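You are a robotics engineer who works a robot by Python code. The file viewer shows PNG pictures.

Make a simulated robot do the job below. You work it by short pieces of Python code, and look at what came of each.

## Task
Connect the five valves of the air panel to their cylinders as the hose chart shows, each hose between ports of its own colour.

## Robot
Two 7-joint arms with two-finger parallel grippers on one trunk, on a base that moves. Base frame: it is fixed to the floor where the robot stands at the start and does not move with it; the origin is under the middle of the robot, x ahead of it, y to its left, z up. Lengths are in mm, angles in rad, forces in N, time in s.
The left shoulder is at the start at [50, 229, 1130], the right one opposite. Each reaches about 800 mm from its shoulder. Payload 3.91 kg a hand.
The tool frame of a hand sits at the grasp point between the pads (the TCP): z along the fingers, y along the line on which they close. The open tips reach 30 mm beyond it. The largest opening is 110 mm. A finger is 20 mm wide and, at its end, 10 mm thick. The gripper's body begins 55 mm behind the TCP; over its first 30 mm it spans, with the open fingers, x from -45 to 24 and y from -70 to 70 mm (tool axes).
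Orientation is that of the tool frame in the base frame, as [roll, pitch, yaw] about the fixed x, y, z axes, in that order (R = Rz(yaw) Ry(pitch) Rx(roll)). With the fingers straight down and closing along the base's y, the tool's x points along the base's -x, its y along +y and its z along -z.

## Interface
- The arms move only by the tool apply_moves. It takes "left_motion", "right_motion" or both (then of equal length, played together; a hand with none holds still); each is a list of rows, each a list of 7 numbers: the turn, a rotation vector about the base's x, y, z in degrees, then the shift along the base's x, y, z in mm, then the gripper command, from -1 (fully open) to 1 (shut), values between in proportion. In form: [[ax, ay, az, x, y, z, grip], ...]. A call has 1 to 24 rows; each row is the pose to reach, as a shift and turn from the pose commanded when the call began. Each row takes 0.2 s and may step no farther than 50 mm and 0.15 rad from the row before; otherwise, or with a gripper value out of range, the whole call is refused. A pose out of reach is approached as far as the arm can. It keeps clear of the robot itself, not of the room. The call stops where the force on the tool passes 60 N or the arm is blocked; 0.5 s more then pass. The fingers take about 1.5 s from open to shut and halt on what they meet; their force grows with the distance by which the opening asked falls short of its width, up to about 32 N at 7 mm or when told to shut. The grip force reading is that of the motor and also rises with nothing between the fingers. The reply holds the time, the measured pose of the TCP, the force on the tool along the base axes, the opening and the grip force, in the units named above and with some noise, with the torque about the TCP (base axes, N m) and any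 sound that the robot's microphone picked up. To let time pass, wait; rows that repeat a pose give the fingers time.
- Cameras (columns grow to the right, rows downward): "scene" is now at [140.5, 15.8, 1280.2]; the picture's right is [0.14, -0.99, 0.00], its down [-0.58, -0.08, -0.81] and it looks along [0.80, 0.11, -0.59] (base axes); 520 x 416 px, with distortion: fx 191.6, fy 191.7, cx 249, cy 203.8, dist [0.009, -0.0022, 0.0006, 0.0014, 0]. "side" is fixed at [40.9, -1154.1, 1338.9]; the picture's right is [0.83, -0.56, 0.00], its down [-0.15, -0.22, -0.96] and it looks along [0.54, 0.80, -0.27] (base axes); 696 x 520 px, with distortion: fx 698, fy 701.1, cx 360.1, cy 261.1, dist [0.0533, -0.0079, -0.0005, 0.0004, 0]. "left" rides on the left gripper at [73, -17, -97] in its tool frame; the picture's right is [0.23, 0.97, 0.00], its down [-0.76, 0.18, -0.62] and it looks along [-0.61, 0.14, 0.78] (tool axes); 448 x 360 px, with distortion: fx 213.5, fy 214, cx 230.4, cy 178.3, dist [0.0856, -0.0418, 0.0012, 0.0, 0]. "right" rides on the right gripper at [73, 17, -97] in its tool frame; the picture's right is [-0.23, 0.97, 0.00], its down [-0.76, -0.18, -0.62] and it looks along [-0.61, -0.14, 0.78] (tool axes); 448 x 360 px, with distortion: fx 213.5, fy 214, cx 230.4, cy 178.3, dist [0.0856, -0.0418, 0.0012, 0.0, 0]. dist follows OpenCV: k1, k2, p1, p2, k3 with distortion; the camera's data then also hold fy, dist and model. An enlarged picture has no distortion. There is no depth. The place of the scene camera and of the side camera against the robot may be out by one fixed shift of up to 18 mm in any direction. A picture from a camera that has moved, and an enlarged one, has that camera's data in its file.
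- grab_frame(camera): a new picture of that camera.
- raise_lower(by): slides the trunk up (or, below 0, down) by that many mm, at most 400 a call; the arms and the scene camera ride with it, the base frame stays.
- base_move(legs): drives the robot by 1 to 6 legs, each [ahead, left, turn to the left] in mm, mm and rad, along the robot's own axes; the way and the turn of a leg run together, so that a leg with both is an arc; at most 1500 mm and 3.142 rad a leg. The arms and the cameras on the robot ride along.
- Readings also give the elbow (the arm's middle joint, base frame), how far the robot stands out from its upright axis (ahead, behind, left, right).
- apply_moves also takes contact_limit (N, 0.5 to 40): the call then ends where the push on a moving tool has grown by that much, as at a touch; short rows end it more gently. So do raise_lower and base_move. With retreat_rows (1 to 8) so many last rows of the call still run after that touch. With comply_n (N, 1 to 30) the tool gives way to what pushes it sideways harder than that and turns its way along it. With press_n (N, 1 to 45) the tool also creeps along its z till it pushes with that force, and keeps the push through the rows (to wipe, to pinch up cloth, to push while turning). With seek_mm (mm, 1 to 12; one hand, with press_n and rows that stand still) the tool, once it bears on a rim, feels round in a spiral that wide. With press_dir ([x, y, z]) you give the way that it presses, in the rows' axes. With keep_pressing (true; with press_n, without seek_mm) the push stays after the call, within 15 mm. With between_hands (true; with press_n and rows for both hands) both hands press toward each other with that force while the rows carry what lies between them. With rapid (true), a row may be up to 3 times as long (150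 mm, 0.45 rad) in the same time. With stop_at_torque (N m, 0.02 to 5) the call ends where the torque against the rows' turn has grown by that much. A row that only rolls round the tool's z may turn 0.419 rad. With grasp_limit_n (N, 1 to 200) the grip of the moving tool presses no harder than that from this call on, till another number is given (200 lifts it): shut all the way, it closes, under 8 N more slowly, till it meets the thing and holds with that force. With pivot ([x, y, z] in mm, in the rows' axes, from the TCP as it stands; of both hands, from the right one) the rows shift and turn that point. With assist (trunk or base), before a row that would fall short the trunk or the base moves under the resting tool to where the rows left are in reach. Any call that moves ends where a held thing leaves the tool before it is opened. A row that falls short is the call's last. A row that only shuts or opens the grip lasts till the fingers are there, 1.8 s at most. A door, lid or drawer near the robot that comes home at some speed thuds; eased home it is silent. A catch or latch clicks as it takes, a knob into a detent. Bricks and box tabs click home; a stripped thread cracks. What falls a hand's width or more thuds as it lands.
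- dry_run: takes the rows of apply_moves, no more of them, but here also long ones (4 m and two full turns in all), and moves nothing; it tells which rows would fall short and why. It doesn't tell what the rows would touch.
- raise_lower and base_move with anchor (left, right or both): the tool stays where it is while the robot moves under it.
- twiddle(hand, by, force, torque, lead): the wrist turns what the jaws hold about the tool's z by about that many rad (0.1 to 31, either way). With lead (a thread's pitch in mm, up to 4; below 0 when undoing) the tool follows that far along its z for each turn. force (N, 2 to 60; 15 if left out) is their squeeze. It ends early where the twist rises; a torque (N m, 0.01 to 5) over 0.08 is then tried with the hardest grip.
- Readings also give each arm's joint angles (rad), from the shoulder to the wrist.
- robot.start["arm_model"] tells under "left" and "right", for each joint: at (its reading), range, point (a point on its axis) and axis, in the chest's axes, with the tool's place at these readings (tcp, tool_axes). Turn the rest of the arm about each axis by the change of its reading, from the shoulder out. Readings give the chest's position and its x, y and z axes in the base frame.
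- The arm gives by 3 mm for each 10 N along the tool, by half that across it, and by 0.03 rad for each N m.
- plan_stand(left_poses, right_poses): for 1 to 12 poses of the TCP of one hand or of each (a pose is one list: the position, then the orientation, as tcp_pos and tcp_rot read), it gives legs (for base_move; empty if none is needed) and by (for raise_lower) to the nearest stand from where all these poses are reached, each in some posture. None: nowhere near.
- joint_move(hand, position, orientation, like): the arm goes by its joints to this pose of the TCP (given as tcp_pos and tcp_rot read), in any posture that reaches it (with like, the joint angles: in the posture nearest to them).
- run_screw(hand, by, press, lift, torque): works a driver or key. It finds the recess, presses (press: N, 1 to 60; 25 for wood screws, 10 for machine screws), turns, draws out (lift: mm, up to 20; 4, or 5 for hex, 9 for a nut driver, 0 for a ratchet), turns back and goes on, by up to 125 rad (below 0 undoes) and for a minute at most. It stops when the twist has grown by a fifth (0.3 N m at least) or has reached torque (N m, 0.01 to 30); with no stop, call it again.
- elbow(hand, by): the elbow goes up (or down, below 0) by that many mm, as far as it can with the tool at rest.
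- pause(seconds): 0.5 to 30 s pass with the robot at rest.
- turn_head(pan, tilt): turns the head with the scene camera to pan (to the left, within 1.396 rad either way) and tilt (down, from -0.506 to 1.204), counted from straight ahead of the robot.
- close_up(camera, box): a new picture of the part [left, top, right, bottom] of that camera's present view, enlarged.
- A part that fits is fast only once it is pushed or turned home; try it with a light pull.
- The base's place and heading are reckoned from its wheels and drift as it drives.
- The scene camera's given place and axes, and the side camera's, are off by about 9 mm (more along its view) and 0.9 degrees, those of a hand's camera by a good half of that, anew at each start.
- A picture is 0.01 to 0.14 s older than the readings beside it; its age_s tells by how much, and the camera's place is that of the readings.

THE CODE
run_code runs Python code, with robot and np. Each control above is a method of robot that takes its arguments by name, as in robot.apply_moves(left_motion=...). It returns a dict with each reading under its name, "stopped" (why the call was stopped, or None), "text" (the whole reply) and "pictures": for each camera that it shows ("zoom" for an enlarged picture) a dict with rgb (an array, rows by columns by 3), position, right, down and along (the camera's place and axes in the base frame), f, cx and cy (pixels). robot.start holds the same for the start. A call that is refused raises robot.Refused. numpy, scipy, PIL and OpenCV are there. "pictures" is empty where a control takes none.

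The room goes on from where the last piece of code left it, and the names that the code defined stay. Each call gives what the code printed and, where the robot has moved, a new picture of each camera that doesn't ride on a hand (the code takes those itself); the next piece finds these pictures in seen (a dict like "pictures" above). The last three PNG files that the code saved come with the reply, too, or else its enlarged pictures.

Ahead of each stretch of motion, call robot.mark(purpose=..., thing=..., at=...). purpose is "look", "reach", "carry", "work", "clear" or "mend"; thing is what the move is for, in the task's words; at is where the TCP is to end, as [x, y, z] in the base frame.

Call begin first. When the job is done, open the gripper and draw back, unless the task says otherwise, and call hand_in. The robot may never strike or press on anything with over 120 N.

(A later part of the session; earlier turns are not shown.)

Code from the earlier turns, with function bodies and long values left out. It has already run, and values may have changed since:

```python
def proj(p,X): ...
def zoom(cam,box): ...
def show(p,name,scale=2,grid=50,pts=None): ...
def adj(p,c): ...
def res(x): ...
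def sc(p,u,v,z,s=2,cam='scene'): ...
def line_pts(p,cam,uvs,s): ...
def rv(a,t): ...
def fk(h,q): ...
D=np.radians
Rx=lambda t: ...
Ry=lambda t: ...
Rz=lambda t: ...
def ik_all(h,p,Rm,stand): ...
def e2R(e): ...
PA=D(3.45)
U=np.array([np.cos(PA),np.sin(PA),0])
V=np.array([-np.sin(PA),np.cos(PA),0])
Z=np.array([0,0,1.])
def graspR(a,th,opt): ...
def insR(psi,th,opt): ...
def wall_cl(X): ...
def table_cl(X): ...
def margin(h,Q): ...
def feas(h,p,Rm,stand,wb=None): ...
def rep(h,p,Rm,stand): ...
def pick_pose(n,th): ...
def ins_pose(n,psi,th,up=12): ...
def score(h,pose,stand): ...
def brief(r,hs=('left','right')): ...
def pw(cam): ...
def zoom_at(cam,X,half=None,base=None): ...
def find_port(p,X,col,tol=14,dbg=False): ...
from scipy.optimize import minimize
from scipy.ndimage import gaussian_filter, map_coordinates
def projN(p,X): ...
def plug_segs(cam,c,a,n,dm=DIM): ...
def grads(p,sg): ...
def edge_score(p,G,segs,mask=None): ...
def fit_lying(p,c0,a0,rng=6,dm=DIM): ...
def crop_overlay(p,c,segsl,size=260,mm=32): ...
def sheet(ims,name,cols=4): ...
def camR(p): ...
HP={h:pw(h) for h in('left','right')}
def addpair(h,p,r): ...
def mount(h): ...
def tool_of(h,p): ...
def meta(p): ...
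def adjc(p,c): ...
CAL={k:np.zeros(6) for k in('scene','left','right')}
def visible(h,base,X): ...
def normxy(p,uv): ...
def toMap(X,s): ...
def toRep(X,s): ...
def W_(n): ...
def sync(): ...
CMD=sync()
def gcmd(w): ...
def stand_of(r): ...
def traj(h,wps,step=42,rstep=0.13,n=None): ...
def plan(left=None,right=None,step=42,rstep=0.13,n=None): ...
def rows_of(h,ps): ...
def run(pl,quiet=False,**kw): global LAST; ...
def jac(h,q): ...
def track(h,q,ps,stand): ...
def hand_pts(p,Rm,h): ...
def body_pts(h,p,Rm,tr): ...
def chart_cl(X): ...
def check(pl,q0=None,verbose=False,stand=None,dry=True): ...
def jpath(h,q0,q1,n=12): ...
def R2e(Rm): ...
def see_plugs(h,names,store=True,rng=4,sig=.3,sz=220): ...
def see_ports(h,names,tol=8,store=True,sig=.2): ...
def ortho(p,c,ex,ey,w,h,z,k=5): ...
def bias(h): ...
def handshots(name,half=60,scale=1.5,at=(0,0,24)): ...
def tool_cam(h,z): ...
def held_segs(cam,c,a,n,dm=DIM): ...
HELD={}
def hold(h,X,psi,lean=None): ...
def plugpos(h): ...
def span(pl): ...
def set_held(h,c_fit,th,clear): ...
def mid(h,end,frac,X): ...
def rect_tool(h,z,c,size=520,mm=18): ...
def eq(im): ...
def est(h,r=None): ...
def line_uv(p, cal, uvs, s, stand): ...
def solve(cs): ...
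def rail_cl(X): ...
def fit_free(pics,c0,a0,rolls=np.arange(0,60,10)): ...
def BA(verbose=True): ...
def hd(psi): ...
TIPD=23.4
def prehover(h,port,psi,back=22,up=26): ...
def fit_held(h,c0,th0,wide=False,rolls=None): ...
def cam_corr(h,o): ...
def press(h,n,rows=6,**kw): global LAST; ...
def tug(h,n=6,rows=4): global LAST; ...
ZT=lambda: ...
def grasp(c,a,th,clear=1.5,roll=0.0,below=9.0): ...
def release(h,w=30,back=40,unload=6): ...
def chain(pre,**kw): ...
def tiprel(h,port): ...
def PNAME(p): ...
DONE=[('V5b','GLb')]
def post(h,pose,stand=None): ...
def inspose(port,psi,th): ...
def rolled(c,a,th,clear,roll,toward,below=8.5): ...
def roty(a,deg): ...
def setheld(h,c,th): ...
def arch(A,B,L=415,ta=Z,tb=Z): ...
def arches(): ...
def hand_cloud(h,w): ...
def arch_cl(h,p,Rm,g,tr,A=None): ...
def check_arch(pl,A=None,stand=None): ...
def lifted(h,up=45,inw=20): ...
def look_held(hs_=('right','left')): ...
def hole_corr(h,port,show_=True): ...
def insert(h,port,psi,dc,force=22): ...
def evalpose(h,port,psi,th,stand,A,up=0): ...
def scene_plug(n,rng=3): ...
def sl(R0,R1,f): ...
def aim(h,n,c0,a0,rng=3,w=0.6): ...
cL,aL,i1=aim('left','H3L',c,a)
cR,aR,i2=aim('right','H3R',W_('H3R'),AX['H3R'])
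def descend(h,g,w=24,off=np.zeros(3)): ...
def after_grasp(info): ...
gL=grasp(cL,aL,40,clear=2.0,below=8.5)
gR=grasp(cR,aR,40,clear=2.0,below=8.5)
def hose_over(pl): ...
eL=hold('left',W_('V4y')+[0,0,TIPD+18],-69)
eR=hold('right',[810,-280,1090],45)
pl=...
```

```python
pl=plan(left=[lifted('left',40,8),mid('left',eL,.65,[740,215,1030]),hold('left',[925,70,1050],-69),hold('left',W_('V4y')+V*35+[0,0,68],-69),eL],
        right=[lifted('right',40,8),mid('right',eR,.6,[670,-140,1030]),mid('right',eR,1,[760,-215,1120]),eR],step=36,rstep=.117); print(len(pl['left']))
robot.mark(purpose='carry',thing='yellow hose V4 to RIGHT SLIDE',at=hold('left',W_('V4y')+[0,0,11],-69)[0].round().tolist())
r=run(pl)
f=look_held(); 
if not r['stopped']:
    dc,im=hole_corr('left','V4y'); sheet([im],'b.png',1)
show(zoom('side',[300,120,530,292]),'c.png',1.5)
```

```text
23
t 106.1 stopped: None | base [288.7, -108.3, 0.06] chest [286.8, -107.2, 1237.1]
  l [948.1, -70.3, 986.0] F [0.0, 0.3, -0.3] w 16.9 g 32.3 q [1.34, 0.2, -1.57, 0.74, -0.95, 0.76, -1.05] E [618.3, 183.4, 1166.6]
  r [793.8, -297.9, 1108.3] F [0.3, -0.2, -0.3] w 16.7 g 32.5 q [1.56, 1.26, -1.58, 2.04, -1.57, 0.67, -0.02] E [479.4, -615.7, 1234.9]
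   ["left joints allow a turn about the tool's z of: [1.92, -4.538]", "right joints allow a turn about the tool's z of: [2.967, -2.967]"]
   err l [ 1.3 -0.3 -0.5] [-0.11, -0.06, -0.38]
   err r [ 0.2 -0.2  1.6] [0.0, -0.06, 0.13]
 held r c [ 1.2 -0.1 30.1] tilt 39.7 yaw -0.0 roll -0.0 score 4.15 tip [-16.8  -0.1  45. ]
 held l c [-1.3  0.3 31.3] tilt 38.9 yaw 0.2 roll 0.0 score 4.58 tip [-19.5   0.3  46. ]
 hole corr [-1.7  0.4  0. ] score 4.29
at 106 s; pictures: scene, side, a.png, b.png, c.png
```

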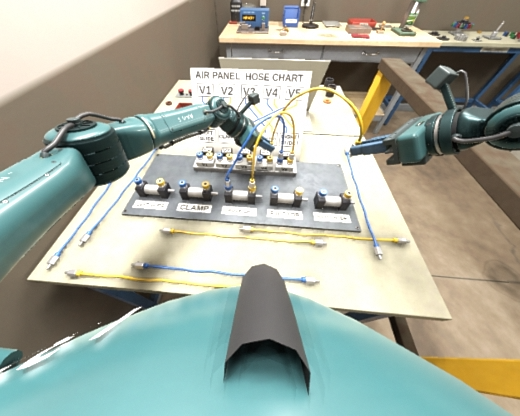

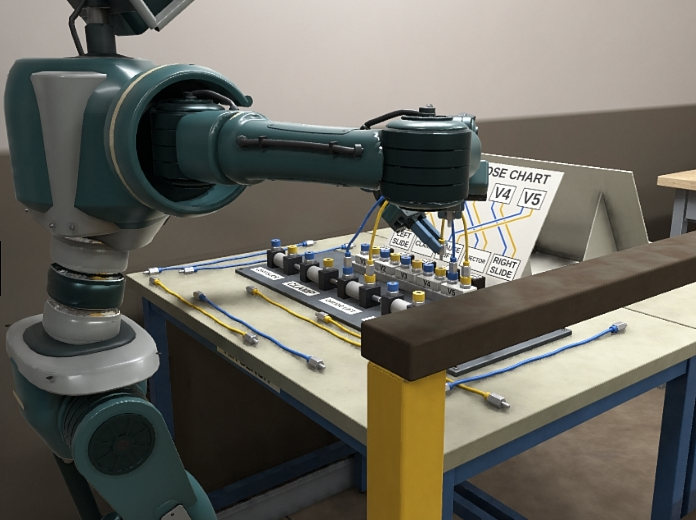

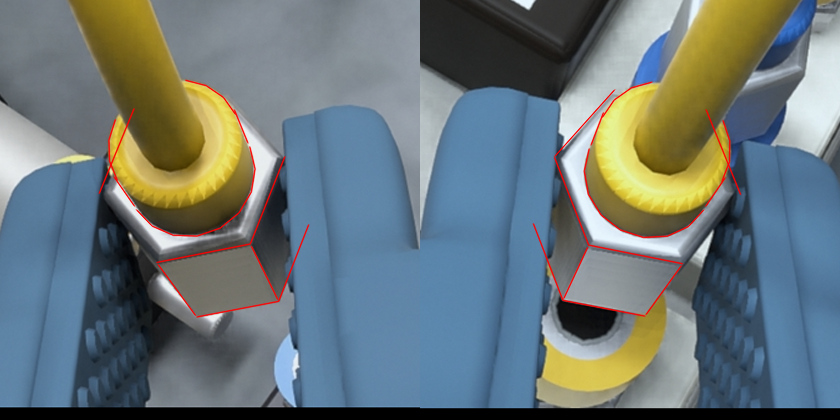

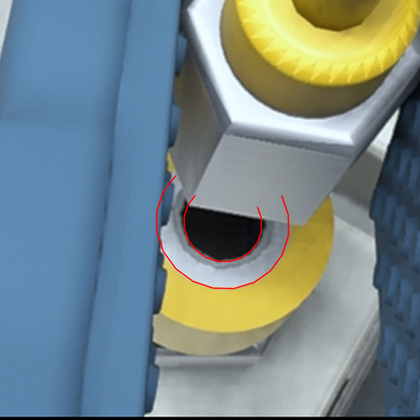

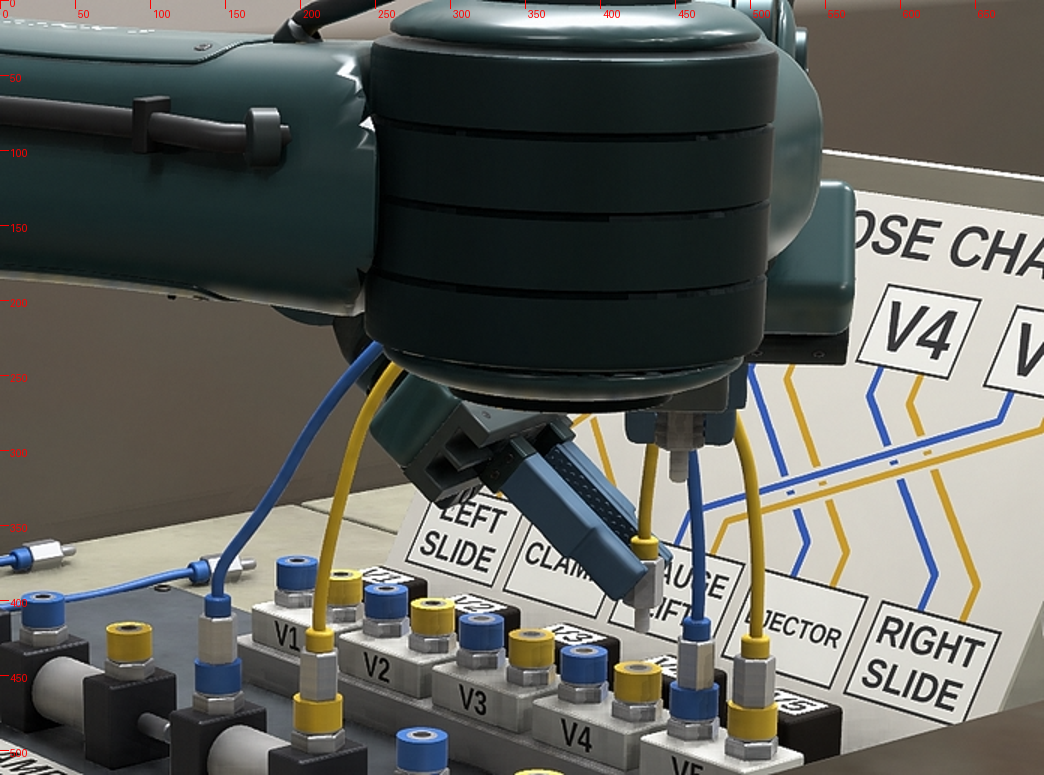

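```python
setheld('left',(-.9,30.7),39.4)
ok=insert('left','V4y',-69,dc); print(ok)
```

```text
t 108.2 stopped: stopped in row 6 (left hand): the force on the tool changed by as much as was asked; the commanded pose now lies on the row's line, as far along as the tool got | base [288.7, -108.4, 0.06] chest [287.1, -107.3, 1237.0]
  l [947.0, -68.9, 961.2] F [-0.5, -0.4, -2.7] w 16.9 g 32.5 q [1.29, 0.19, -1.55, 0.7, -0.94, 0.75, -1.1] E [614.3, 180.0, 1150.8]
   ["left joints allow a turn about the tool's z of: [1.92, -4.538]", "stopped in row 6 (left hand): the force on the tool changed by as much as was asked; the commanded pose now lies on the row's line, as far along as the tool got"]
   err l [1.1 0.2 2.9] [0.05, -0.04, -0.47]
 tip rel [-0.4  0.7 -6.6]
t 109.7 stopped: None | base [288.7, -108.4, 0.06] chest [284.8, -106.3, 1237.3]
  l [946.4, -70.1, 955.5] F [-2.2, 1.2, 18.8] w 16.9 g 32.1 q [1.26, 0.17, -1.52, 0.65, -0.92, 0.76, -1.17] E [616.8, 172.9, 1145.5]
   ["left joints allow a turn about the tool's z of: [1.92, -4.538]", 'heard: snap']
 tip rel [  0.3  -1.4 -12.3]
t 110.6 stopped: None | base [288.8, -108.4, 0.06] chest [288.4, -106.3, 1237.1]
  l [946.5, -71.2, 954.9] F [3.9, -2.1, -5.4] w 16.9 g 31.7 q [1.28, 0.18, -1.54, 0.69, -0.94, 0.75, -1.12] E [617.3, 177.7, 1148.2]
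   ["left joints allow a turn about the tool's z of: [1.92, -4.538]"]
   rose -0.3
 tip rel [ -1.   -1.2 -13.2]
True
at 111 s; pictures: scene, side
```

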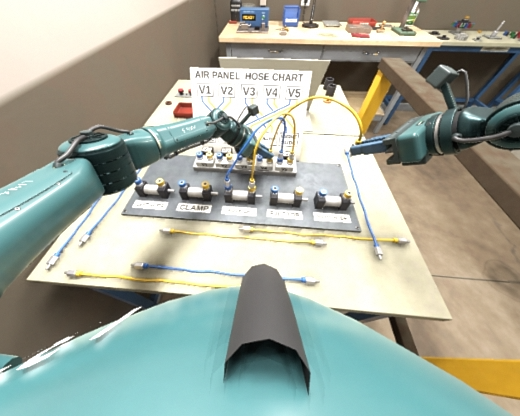

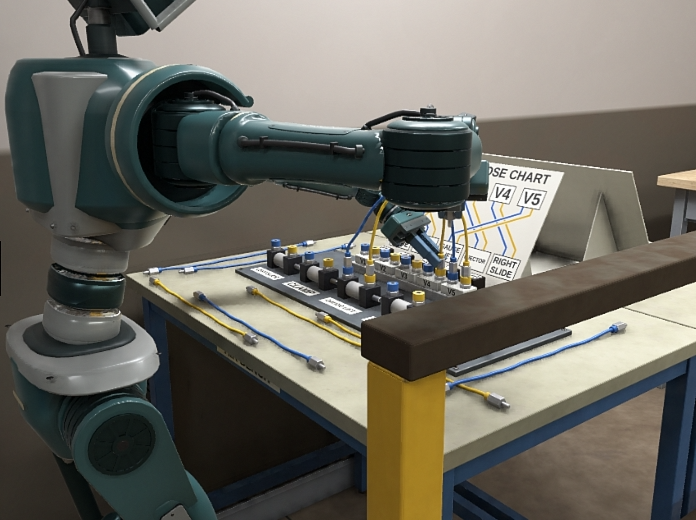

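```python
setheld('right',(1.5,29.6),39.8)
pre,out=release('left',w=28,unload=3)
Rwl=insR(D(-62)+PA,D(40),'B')
for psi in(35,42,50):
    eR=hold('right',W_('RSy')+[0,0,TIPD+20],psi)
    pl=chain({'left':pre},left=[out,(np.array([900,90,1050.]),out[1],gcmd(34)),(np.array([720,150,1020.]),Rwl,gcmd(45))],right=[eR])
    pl2={'right':pl['right']+[hold('right',W_('RSy')+[0,0,11],psi)]}; print(psi); check(pl2,dry=False)
check(pl); check_arch(pl)
```

```text
35
rows 15 arm-arm 239@0
 r err 0.0 margin 0.47(j4@0) wall 808 rail 34 chart 135 chest 257 lowest 961 q_end [1.26, 1.25, -1.73, 1.87, -1.99, 0.29, 0.21] E [ 479.3 -612.5 1197.8]
42
rows 15 arm-arm 239@0
 r err 0.0 margin 0.47(j4@0) wall 808 rail 29 chart 135 chest 257 lowest 961 q_end [1.25, 1.24, -1.71, 1.79, -1.45, 0.31, -0.4] E [ 480.9 -611.7 1197.1]
50
rows 15 arm-arm 239@0
 r err 0.0 margin 0.47(j4@0) wall 808 rail 22 chart 135 chest 257 lowest 961 q_end [1.18, 1.22, -1.61, 1.7, -1.08, 0.44, -0.86] E [ 483.9 -609.  1189.2]
rows 14 arm-arm 240@0
 l err 0.1 margin 0.52(j4@13) wall 23 rail 454 chart 83 chest 172 lowest 959 q_end [1.38, 1.34, -1.68, 1.99, -1.15, 0.57, -0.77] E [ 396.5  426.9 1218. ]
 r err 0.0 margin 0.47(j4@0) wall 808 rail 40 chart 135 chest 257 lowest 994 q_end [1.26, 1.26, -1.61, 1.75, -1.14, 0.49, -0.77] E [ 477.9 -613.6 1201.1]
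 dry: every row is in reach
 arch l [28, 28, 28, 33, 16, 24, 43, 70, 73, 69, 75, 93, 114, 122] (16, 'body', 'V5b-GLb')
 arch r [175, 175, 175, 177, 181, 185, 188, 192, 195, 199, 202, 206, 209, 211] (175, 'fing', 'V5y-GLy')
at 111 s; pictures: scene, side
```

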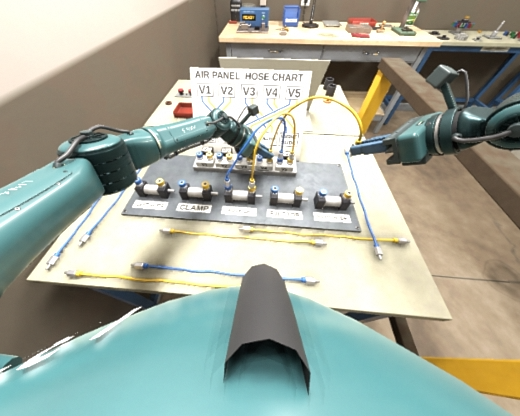

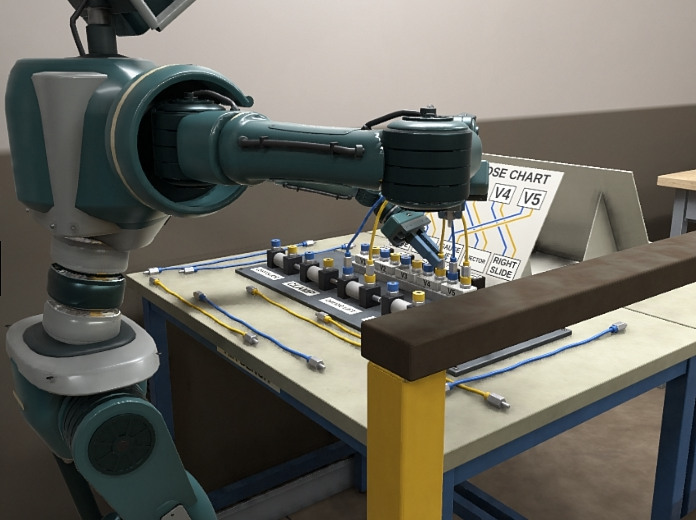

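```python
DONE.append(('V4y','RSy'))
eR=hold('right',W_('RSy')+[0,0,TIPD+20],36)
pl=chain({'left':pre},left=[out,(np.array([895,95,1050.]),out[1],gcmd(34)),(np.array([770,135,1035.]),Rwl,gcmd(42)),(np.array([700,95,990.]),Rwl,gcmd(45))],right=[eR]); check(pl,dry=False); check_arch({'left':pl['left']})
robot.mark(purpose='carry',thing='yellow hose to RIGHT SLIDE yellow port',at=hold('right',W_('RSy')+[0,0,11],36)[0].round().tolist())
r=run(pl); CMD['left']=est('left')
f=look_held(('right',))
if not r['stopped']:
    dc,im=hole_corr('right','RSy'); sheet([im],'b.png',1)
```

```text
rows 15 arm-arm 240@0
 l err 0.1 margin 0.41(j4@14) wall 31 rail 454 chart 83 chest 172 lowest 959 q_end [1.4, 1.24, -1.82, 2.1, -1.5, 0.4, -0.43] E [ 422.8  419.  1212. ]
 r err 0.0 margin 0.47(j4@0) wall 808 rail 50 chart 135 chest 257 lowest 994 q_end [1.33, 1.28, -1.72, 1.91, -1.84, 0.37, 0.09] E [ 471.9 -617.  1208.5]
 arch l [7, 11, 11, 10, 15, 24, 41, 69, 72, 63, 68, 84, 92, 86, 83] (7, 'fing', 'V4y-RSy')
t 114.5 stopped: None | base [288.7, -108.4, 0.06] chest [287.5, -108.3, 1237.8]
  l [699.3, 96.3, 994.1] F [0.1, 1.0, 0.1] w 44.8 g 0.0 q [1.39, 1.25, -1.79, 2.11, -1.49, 0.43, -0.43] E [417.2, 420.1, 1210.5]
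  r [808.1, -351.4, 987.2] F [-0.4, 0.9, -0.2] w 16.7 g 31.9 q [1.32, 1.28, -1.7, 1.91, -1.84, 0.37, 0.08] E [469.5, -618.3, 1208.1]
   ["left joints allow a turn about the tool's z of: [2.443, -3.84]", "right joints allow a turn about the tool's z of: [2.967, -3.84]"]
   err l [-1.4  0.7  5. ] [0.18, 0.35, 0.08]
   err r [-1.2 -1.9  1.3] [0.12, -0.03, 0.22]
 held r c [ 1.3 -0.1 29.9] tilt 39.7 yaw -0.1 roll 0.0 score 4.34 tip [-16.7  -0.1  44.9]
 hole corr [-2.6 -0.6  0. ] score 2.59
at 115 s; pictures: scene, side, a.png, b.png
```

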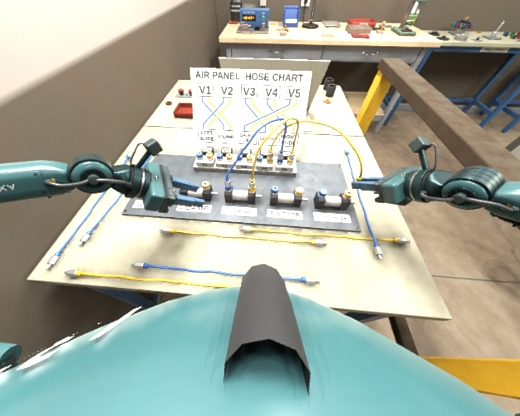

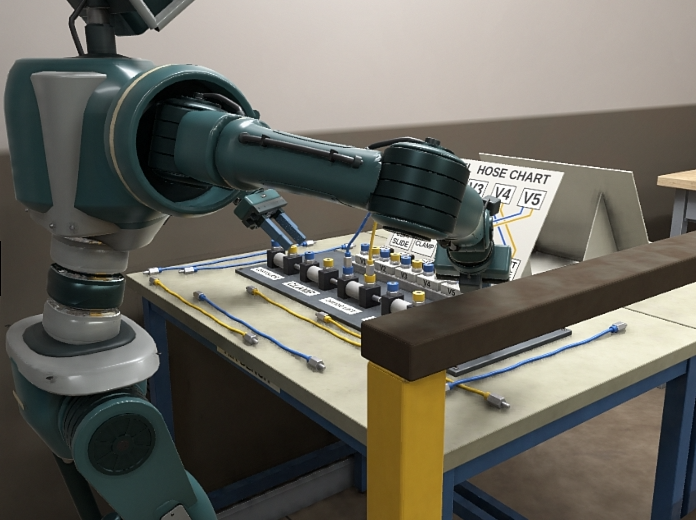

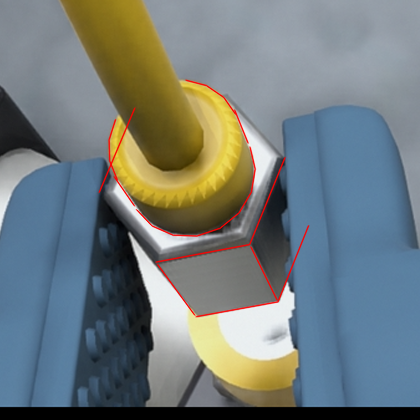

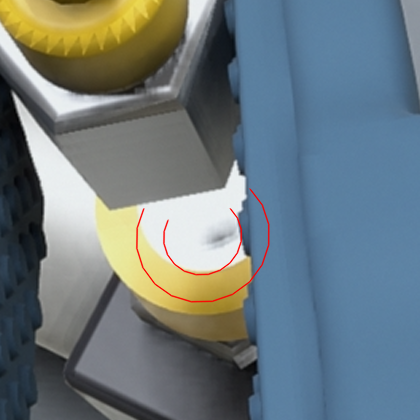

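```python
def hole_corr(h,port):
    T,Rt=CMD[h]; Te,_=est(h); X=W_(port)+[0,0,(T-Te)[2]*.7]; Xt=Rt.T@(X-T); Rm,t=mount(h)
    base=dict(HP[h]); base['position']=t; base['right'],base['down'],base['along']=Rm.T
    u,v=proj(adjc(base,CAL[h]),Xt); z=tool_cam(h,zoom(h,[round(u-38),round(v-38),round(u+38),round(v+23)]))
    hz=Rt[:,2]*[1,1,0]; hz/=np.linalg.norm(hz); lat=np.cross(Z,hz)
    im=z['rgb'].astype(np.float32); col=(im[...,0]-im[...,2])/(im[...,0]+im[...,2]+20)*(1 if port[-1]=='y' else -1); G=grads(z,1.5)
    Gc=[(gaussian_filter(col*200,1.5,order=(0,1)),gaussian_filter(col*200,1.5,order=(1,0)))]
    def segs(d,rs):
        S=[]; an=np.linspace(-1.9,1.9,15)
        for r_ in rs:
            P=[Rt.T@(X+[d[0],d[1],0]+r_*(-np.cos(a)*hz+np.sin(a)*lat)-T) for a in an]; S+=[(P[i],P[i+1],1) for i in range(14)]
        return S
    f=lambda d:-(edge_score(z,G,segs(d,(3.8,10.9)))+.7*edge_score(z,Gc,segs(d,(6.5,)))); g=np.arange(-4,4.1,.5); d=min(([i,j] for i in g for j in g),key=f)
    s=minimize(f,d,method='Nelder-Mead',options=dict(initial_simplex=np.array(d)+np.r_[np.zeros((1,2)),np.eye(2)*.25],xatol=.02)); d=np.r_[s.x,0]
    print(' hole corr',d,'score',round(-s.fun,2),'reading corr',(T-Te)[:2]); return d,crop_overlay(z,Xt,segs(d,(3.8,6.5,10.9)),420,20)
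dc,im=hole_corr('right','RSy'); sheet([im],'b.png',1)
```

```text
hole corr [0.2 0.6 0. ] score 4.0 reading corr [1.4 0.5]
at 115 s; pictures: b.png
```

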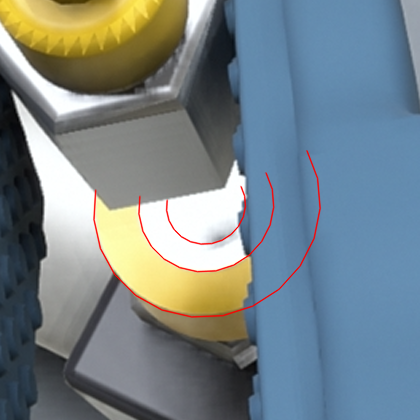

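```python
ok=insert('right','RSy',36,dc); print(ok)
show(adjc(zoom('scene',[210,80,390,224]),CAL['scene']),'a.png')
```

```text
t 116.8 stopped: stopped in row 7 (right hand): the force on the tool changed by as much as was asked; the commanded pose now lies on the row's line, as far along as the tool got | base [288.7, -108.3, 0.06] chest [287.6, -108.3, 1237.8]
  r [810.4, -350.8, 961.4] F [-0.3, 0.1, -1.7] w 16.7 g 32.0 q [1.26, 1.25, -1.71, 1.87, -1.91, 0.3, 0.12] E [475.6, -615.0, 1198.3]
   ["right joints allow a turn about the tool's z of: [2.967, -4.189]", "stopped in row 7 (right hand): the force on the tool changed by as much as was asked; the commanded pose now lies on the row's line, as far along as the tool got"]
   err r [-0.3 -0.2  5.9] [0.31, -0.38, 0.13]
 tip rel [ 0.5  1.2 -3.6]
t 118.4 stopped: None | base [288.7, -108.4, 0.06] chest [285.7, -107.6, 1237.6]
  r [809.2, -350.9, 952.6] F [-4.1, -3.6, 20.0] w 16.7 g 31.8 q [1.21, 1.24, -1.7, 1.85, -1.96, 0.26, 0.14] E [478.6, -612.3, 1190.2]
   ["right joints allow a turn about the tool's z of: [2.967, -4.189]", 'heard: snap']
 tip rel [  1.2   1.5 -12. ]
t 119.3 stopped: None | base [288.8, -108.3, 0.06] chest [288.4, -107.9, 1237.2]
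  r [809.1, -350.1, 954.5] F [2.3, 0.8, -7.9] w 16.7 g 32.0 q [1.23, 1.24, -1.7, 1.86, -1.92, 0.31, 0.13] E [482.0, -610.9, 1194.4]
   ["right joints allow a turn about the tool's z of: [2.967, -4.189]"]
   rose 1.7
 tip rel [ -0.1   2.  -11.1]
True
at 119 s; pictures: scene, side, a.png
```

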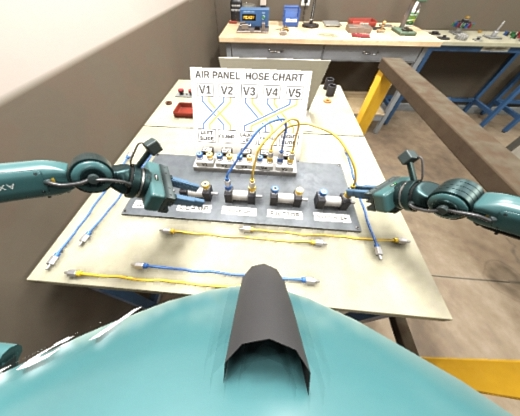

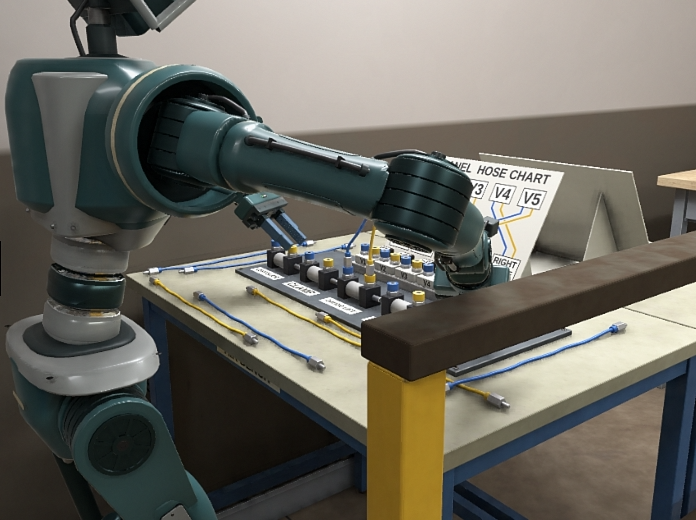

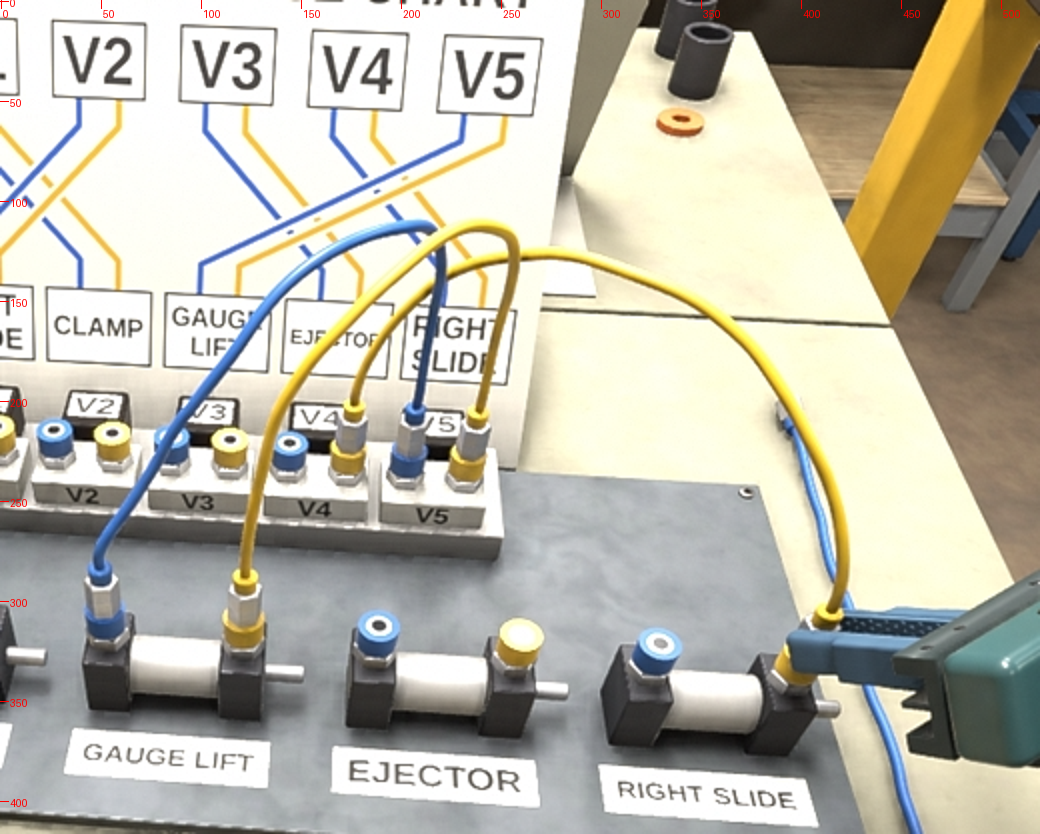

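```python
c,a,im=scene_plug('H8N'); sheet([im],'a.png',1)
gR=grasp(c,a,38,clear=2.2,below=8.5)
pre,out=release('right',w=28,unload=4)
pl=chain({'right':pre},right=[out,(np.array([715,-420,995.]),sl(out[1],gR[1],.5),gcmd(28)),(gR[0]+[-5,-5,70],sl(out[1],gR[1],.92),gcmd(28)),(gR[0]+[0,0,35],gR[1],gcmd(28))]); 
pl2={'right':pl['right']+[(gR[0],gR[1],gcmd(28))]}; check(pl2,verbose=True); check_arch(pl2)
```

```text
scene H8N [0.3 0.  0. ] -1.1
rows 20 arm-arm 399@0
 r err 0.0 margin 0.27(j6@18) wall 858 rail 31 chart 135 chest 265 lowest 888 q_end [1.29, 0.82, -1.82, 1.26, -1.31, 1.68, 0.46] E [ 580.1 -533.6 1170.7]
     [1.22, 1.24, -1.7, 1.86, -1.94, 0.3, 0.14] 0.0 [ 480.6 -612.9 1193.8]
     [1.22, 1.24, -1.7, 1.86, -1.94, 0.3, 0.14] 0.0 [ 480.6 -612.9 1193.8]
     [1.22, 1.24, -1.7, 1.86, -1.94, 0.3, 0.14] 0.0 [ 480.6 -612.9 1193.8]
     [1.25, 1.28, -1.7, 1.9, -1.89, 0.32, 0.1] 0.0 [ 469.3 -618.9 1201. ]
     [1.3, 1.38, -1.7, 1.98, -1.8, 0.38, 0.03] 0.0 [ 443.9 -629.3 1213.8]
     [1.34, 1.41, -1.68, 2.01, -1.76, 0.54, 0.07] 0.0 [ 436.2 -632.  1219. ]
     [1.37, 1.43, -1.67, 2.03, -1.72, 0.68, 0.11] 0.0 [ 432.2 -633.3 1222.4]
     [1.4, 1.43, -1.66, 2.03, -1.69, 0.83, 0.15] 0.0 [ 432.1 -633.4 1224.7]
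     [1.43, 1.42, -1.65, 2.02, -1.65, 0.96, 0.19] 0.0 [ 436.  -632.4 1226. ]
     [1.45, 1.39, -1.64, 2.0, -1.61, 1.09, 0.24] 0.0 [ 443.6 -630.2 1226.7]
     [1.47, 1.35, -1.64, 1.97, -1.58, 1.22, 0.29] 0.0 [ 454.8 -626.5 1226.9]
     [1.48, 1.31, -1.65, 1.93, -1.54, 1.33, 0.34] 0.0 [ 468.9 -621.2 1226.8]
     [1.49, 1.25, -1.66, 1.87, -1.5, 1.42, 0.39] 0.0 [ 483.7 -614.6 1226. ]
     [1.49, 1.2, -1.67, 1.81, -1.46, 1.51, 0.43] 0.0 [ 498.7 -607.  1224.1]
     [1.48, 1.14, -1.69, 1.74, -1.42, 1.58, 0.46] 0.0 [ 513.9 -598.1 1220.8]
     [1.46, 1.08, -1.72, 1.66, -1.39, 1.64, 0.49] 0.0 [ 529.4 -587.6 1215.7]
     [1.43, 1.01, -1.75, 1.56, -1.35, 1.7, 0.51] 0.0 [ 545.2 -575.  1208.6]
     [1.39, 0.92, -1.78, 1.42, -1.31, 1.73, 0.51] 0.0 [ 564.9 -555.9 1195.8]
     [1.36, 0.86, -1.81, 1.33, -1.29, 1.74, 0.5] 0.0 [ 575.2 -543.7 1187.3]
     [1.29, 0.82, -1.82, 1.26, -1.31, 1.68, 0.46] 0.0 [ 580.1 -533.6 1170.7]
 dry: every row is in reach
 arch r [8, 12, 12, 10, 29, 47, 64, 80, 94, 106, 115, 110, 101, 93, 86, 80, 79, 56, 44, 41] (8, 'fing', 'V4y-RSy')
at 119 s; pictures: scene, side, a.png
```

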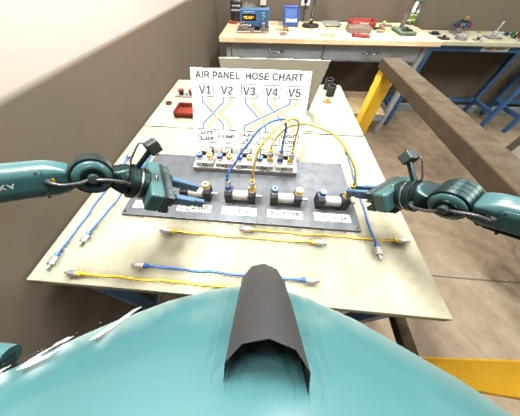

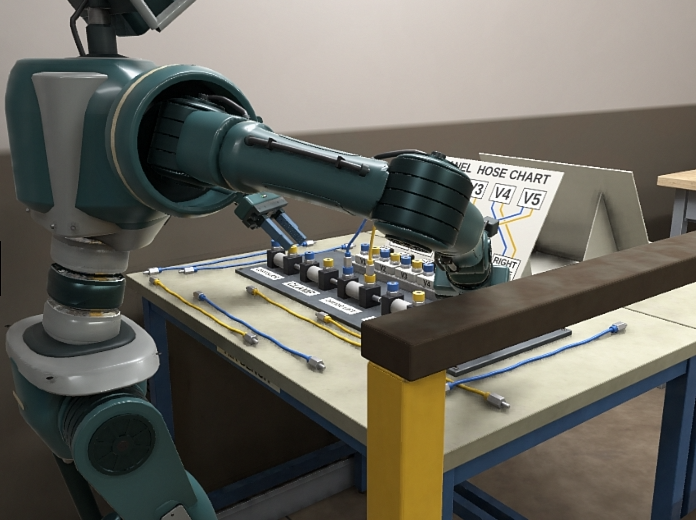

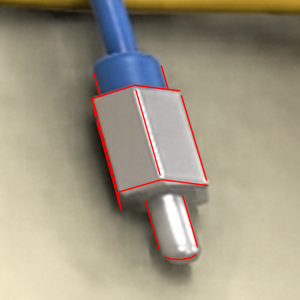

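```python
camc=gR[0]+gR[1]@[83,19,-109]; print('camera centre',camc,'RSy',W_('RSy'))
robot.mark(purpose='reach',thing='blue hose for V4 to RIGHT SLIDE',at=gR[0].round().tolist())
r=run(pl); CMD['right']=est('right')
cR,aR,i2=aim('right','H8N',c,a); sheet([i2],'a.png',1)
```

```text
camera centre [ 834.6 -435.2  915.5] RSy [ 828.  -337.3  924.6]
t 123.8 stopped: None | base [288.7, -108.4, 0.06] chest [287.0, -106.9, 1238.2]
  r [701.8, -416.9, 919.1] F [0.1, -0.4, 0.6] w 27.7 g 0.0 q [1.33, 0.87, -1.75, 1.33, -1.32, 1.76, 0.51] E [571.6, -544.3, 1182.1]
   ["right joints allow a turn about the tool's z of: [2.443, -3.491]"]
   err r [-0.8 -1.   2.4] [-0.22, -0.14, 0.08]
 aim r H8N [-1.4  1.4] yaw 2.6 z err 0.0
at 124 s; pictures: scene, side, a.png
```

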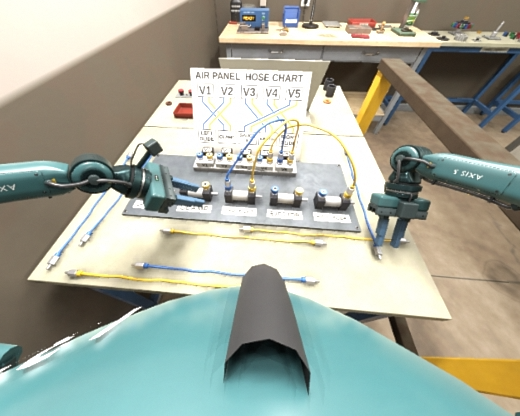

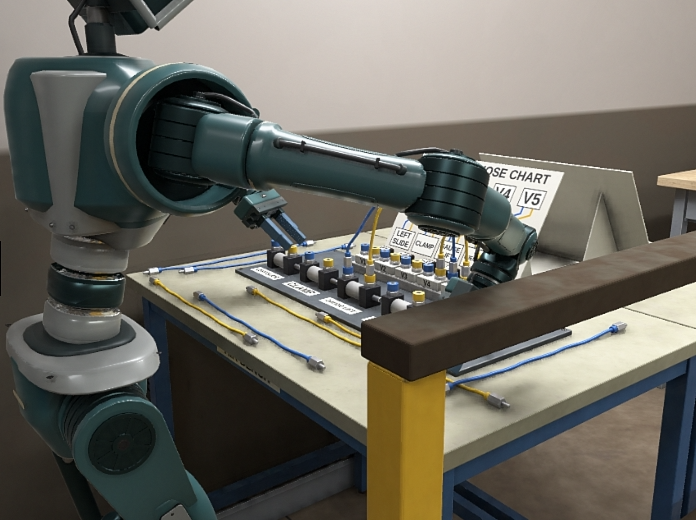

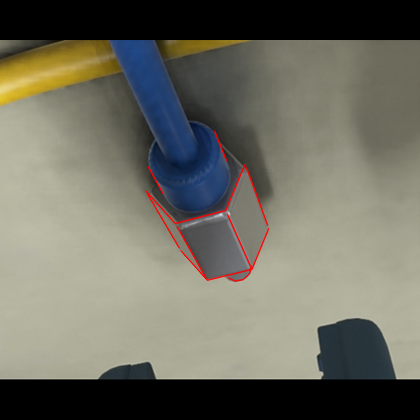

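```python
gR=grasp(cR,aR,38,clear=2.0,below=8.3)
r=run({'right':descend('right',gR,26)})
after_grasp({'right':(cR,38)})
R0=CMD['right'][1]; ct=HELD['right'][0]
def at(X,Rm,h='right'): return (np.array(X,float)-Rm@HELD[h][0],Rm,1.0)
R1=Rz(D(92))@R0
wps=[at([690,-425,930],R0),at([700,-440,1100],R0),at([705,-435,1230],Rz(D(10))@R0),at([670,-380,1275],Rz(D(45))@R0),at([630,-230,1275],Rz(D(80))@R0),at([620,-70,1275],R1)]
pl=plan(right=wps,step=26,rstep=.09); check(pl,verbose=True); check_arch(pl)
```

```text
t 125.4 stopped: None | base [288.7, -108.4, 0.06] chest [287.1, -106.9, 1238.2]
  r [701.4, -416.9, 880.6] F [-0.6, -0.2, 0.3] w 16.7 g 31.9 q [1.26, 0.82, -1.76, 1.25, -1.35, 1.7, 0.44] E [578.4, -531.9, 1167.2]
   ["right joints allow a turn about the tool's z of: [2.618, -3.316]"]
   err r [ 1.  -0.8  0.9] [0.19, -0.15, -0.24]
 held r c [ 0.  -0.1 29.8] tilt 39.9 yaw 0.3 roll -1.0 score 2.95 tip [-17.9  -0.   44.8]
  expected [ 0.3  0.  29.7] -> held [-0.  -0.1 29.9] far corner below centre 8.0 depth 6.3
rows 36 arm-arm 170@35
 r err 41.4 margin 0.00(j3@12) wall 411 rail 40 chart 135 chest 71 lowest 899 q_end [2.67, -0.34, -2.13, 1.25, -0.56, 1.95, -0.54] E [ 481.7 -204.1 1488.9]
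     [1.29, 0.83, -1.77, 1.27, -1.34, 1.72, 0.45] 0.0 [ 577.  -534.4 1171.2]
     [1.34, 0.85, -1.77, 1.31, -1.32, 1.76, 0.47] 0.0 [ 575.1 -540.3 1184. ]
     [1.4, 0.87, -1.79, 1.34, -1.29, 1.8, 0.48] 0.0 [ 573.5 -545.2 1198. ]
     [1.48, 0.89, -1.83, 1.36, -1.25, 1.83, 0.48] 0.1 [ 572.1 -548.9 1213.8]
     [1.57, 0.9, -1.88, 1.38, -1.2, 1.85, 0.49] 0.1 [ 571.  -551.3 1231.9]
     [1.68, 0.9, -1.97, 1.39, -1.15, 1.87, 0.48] 0.2 [ 569.9 -552.1 1252.4]
     [1.8, 0.89, -2.07, 1.4, -1.08, 1.88, 0.46] 0.3 [ 568.5 -550.8 1275.1]
     [1.94, 0.86, -2.22, 1.4, -0.99, 1.87, 0.43] 0.2 [ 567.4 -545.1 1303.8]
     [2.04, 0.83, -2.32, 1.39, -0.93, 1.88, 0.4] 0.2 [ 564.7 -539.9 1325.8]
     [2.13, 0.8, -2.39, 1.38, -0.87, 1.9, 0.37] 0.1 [ 561.6 -533.7 1345.4]
     [2.21, 0.76, -2.45, 1.37, -0.82, 1.93, 0.33] 0.1 [ 559.  -525.3 1364.4]
     [2.28, 0.71, -2.52, 1.35, -0.78, 1.96, 0.27] 0.3 [ 556.  -514.5 1383.7]
     [2.36, 0.64, -2.57, 1.32, -0.71, 1.97, 0.2] 2.8 [ 551.6 -498.  1407.6]
     [2.38, 0.63, -2.57, 1.3, -0.72, 2.01, 0.18] 15.7 [ 549.1 -495.3 1413.2]
     [2.41, 0.61, -2.56, 1.27, -0.73, 2.01, 0.14] 32.3 [ 546.6 -490.  1420.6]
     [2.44, 0.57, -2.57, 1.27, -0.74, 2.01, 0.06] 39.4 [ 544.2 -480.5 1430.9]
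     [2.47, 0.55, -2.57, 1.3, -0.75, 2.01, -0.0] 41.4 [ 540.2 -473.6 1439.8]
     [2.51, 0.52, -2.57, 1.34, -0.76, 2.01, -0.06] 40.4 [ 534.6 -467.2 1449.2]
     [2.55, 0.5, -2.57, 1.39, -0.77, 2.01, -0.12] 36.5 [ 528.  -460.8 1458.6]
     [2.58, 0.47, -2.57, 1.44, -0.77, 2.01, -0.16] 29.9 [ 520.9 -454.1 1467.8]
     [2.62, 0.45, -2.57, 1.5, -0.76, 2.01, -0.21] 20.8 [ 514.1 -446.8 1476.3]
     [2.65, 0.42, -2.55, 1.55, -0.76, 2.01, -0.25] 11.2 [ 508.4 -440.  1483.2]
     [2.66, 0.4, -2.52, 1.59, -0.77, 2.01, -0.27] 19.2 [ 504.7 -433.4 1488.3]
     [2.69, 0.35, -2.5, 1.64, -0.74, 1.98, -0.31] 0.6 [ 498.3 -419.4 1497.3]
     [2.72, 0.29, -2.49, 1.67, -0.71, 1.94, -0.35] 0.0 [ 491.4 -401.9 1506.3]
     [2.74, 0.24, -2.45, 1.7, -0.68, 1.91, -0.38] 0.0 [ 486.  -384.8 1512.8]
     [2.76, 0.18, -2.41, 1.71, -0.66, 1.89, -0.41] 0.0 [ 481.  -366.8 1518.1]
     [2.77, 0.12, -2.36, 1.71, -0.64, 1.87, -0.44] 0.0 [ 476.9 -348.7 1521.6]
     [2.78, 0.07, -2.31, 1.69, -0.63, 1.85, -0.47] 0.0 [ 474.4 -331.4 1523.1]
     [2.77, 0.0, -2.28, 1.65, -0.6, 1.85, -0.49] 0.0 [ 473.6 -311.1 1522.7]
     [2.77, -0.06, -2.26, 1.6, -0.57, 1.85, -0.5] 0.0 [ 472.1 -289.9 1520.9]
     [2.77, -0.13, -2.24, 1.54, -0.55, 1.86, -0.51] 0.0 [ 470.4 -268.5 1517.6]
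     [2.76, -0.2, -2.22, 1.47, -0.53, 1.87, -0.53] 0.0 [ 469.3 -247.5 1512.4]
     [2.74, -0.27, -2.19, 1.38, -0.52, 1.89, -0.54] 0.0 [ 470.6 -227.6 1504.9]
     [2.7, -0.32, -2.15, 1.29, -0.54, 1.93, -0.54] 0.1 [ 477.5 -210.9 1494.3]
     [2.67, -0.34, -2.13, 1.25, -0.56, 1.95, -0.54] 0.1 [ 481.7 -204.1 1488.9]
 dry: right hand would fall short: row 7, 8, 9, 10, 11 (row 7: joint 3, 6 at its end (1 is at the shoulder); short by 19.0 mm and 0.017 rad; another posture of the arm reaches the last pose; with assist the robot looks for a place from which the rows are in reach)
 arch r [41, 43, 49, 60, 73, 87, 101, 115, 131, 148, 167, 183, 198, 215, 231, 236, 238, 239, 241, 244, 247, 247, 248, 253, 250, 247, 248, 252, 260, 267, 275, 273, 269, 266, 266, 266] (41, 'body', 'V4y-RSy')
at 125 s; pictures: scene, side, a.png
```

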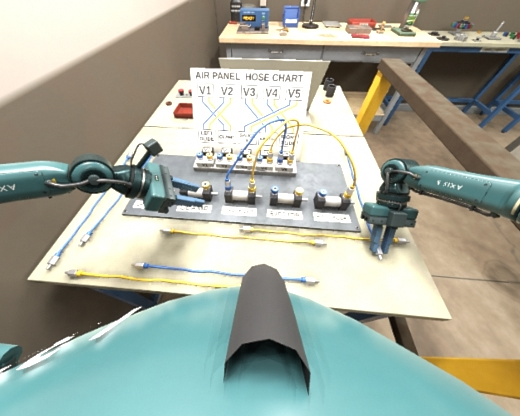

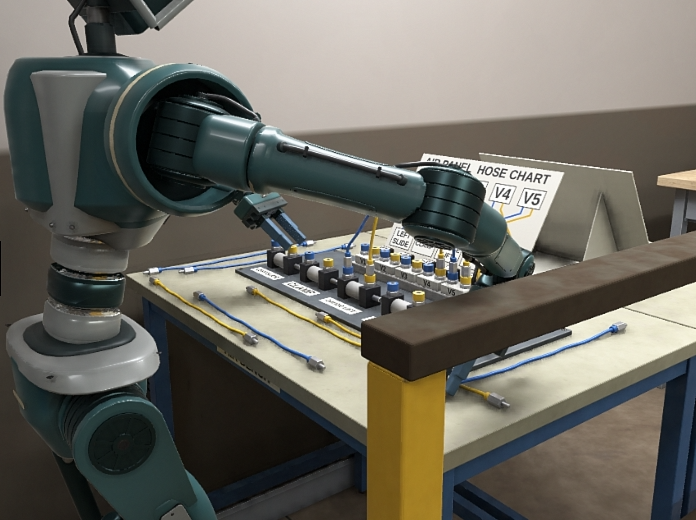

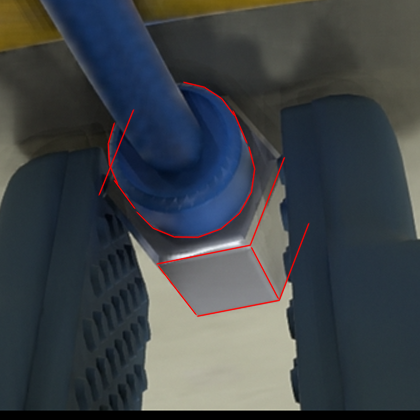

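```python
a0=R0@HELD['right'][1]; ax=np.cross(a0,-Z); ax/=np.linalg.norm(ax)
def ori(tilt,yaw): return Rz(D(yaw))@rv(ax,D(tilt))@R0
wps=[at([688,-425,930],ori(5,0)),at([690,-440,1090],ori(28,0)),at([690,-440,1220],ori(44,8)),at([675,-420,1285],ori(46,25)),at([635,-280,1290],ori(46,65)),at([620,-70,1290],ori(46,92))]
pl=plan(right=wps,step=30,rstep=.1); check(pl,verbose=False)
```

```text
rows 31 arm-arm 234@30
 r err 0.3 margin 0.11(j6@14) wall 509 rail 41 chart 135 chest 115 lowest 902 q_end [2.46, 0.29, -1.73, 1.63, -0.68, 1.51, -0.28] E [ 547.7 -389.5 1471.4]
 dry: every row is in reach
at 125 s; pictures: scene, side
```

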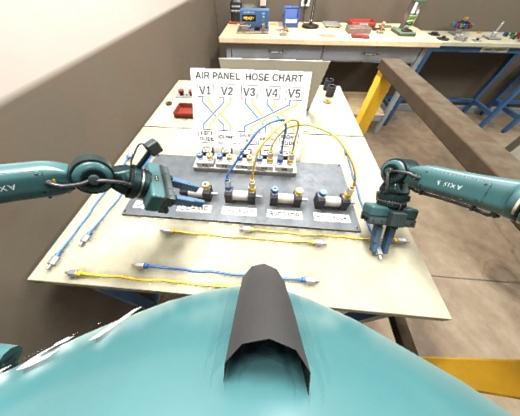

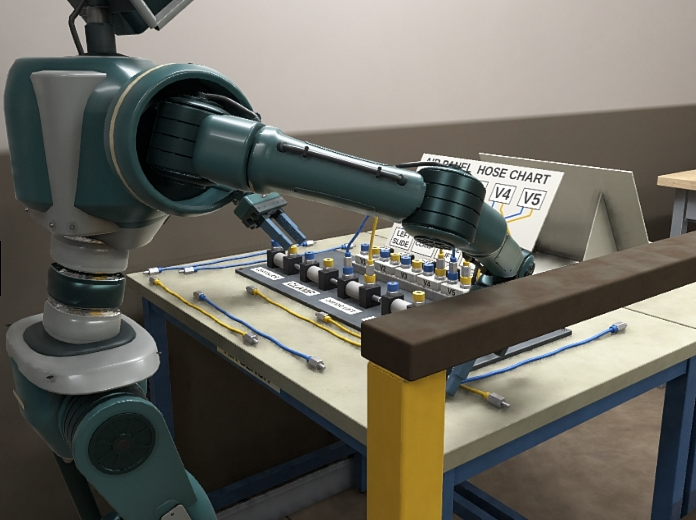

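```python
zs=[868,892,925,962,1000,1038,1073,1105,1133,1157,1177,1193,1206,1216,1224,1230,1234,1236]
ps=[at([np.interp(z,[857,930,1236],[681,688,692]),np.interp(z,[857,930,1090],[-416,-425,-440]),z],ori(np.interp(z,[857,930,1090,1220,1240],[0,6,29,45,46]),np.interp(z,[1090,1236],[0,6]))) for z in zs]
pl={'right':ps}; check(pl)
robot.mark(purpose='carry',thing='blue hose V4 to RIGHT SLIDE, far plug to the left hand',at=at([620,-70,1240],ori(46,92))[0].round().tolist())
r=run(pl)
show(adjc(zoom('scene',[330,140,450,236]),CAL['scene']),'a.png')
```

```text
rows 18 arm-arm 415@0
 r err 0.1 margin 0.14(j6@10) wall 859 rail 40 chart 135 chest 251 lowest 901 q_end [2.53, 1.22, -1.98, 1.87, -1.2, 1.84, 0.55] E [ 444.4 -612.9 1333.6]
 dry: every row is in reach
t 129.4 stopped: None | base [288.7, -108.4, 0.06] chest [288.0, -107.2, 1238.6]
  r [688.8, -442.2, 1266.0] F [-0.2, 0.5, 0.1] w 16.7 g 32.2 q [1.97, 1.24, -1.32, 1.86, -1.31, 2.02, 0.62] E [480.2, -612.0, 1289.0]
   ["right joints allow a turn about the tool's z of: [2.443, -3.491]"]
   err r [ 0.9 -0.2  0.8] [0.13, 0.1, -0.16]
at 130 s; pictures: scene, side, a.png
```

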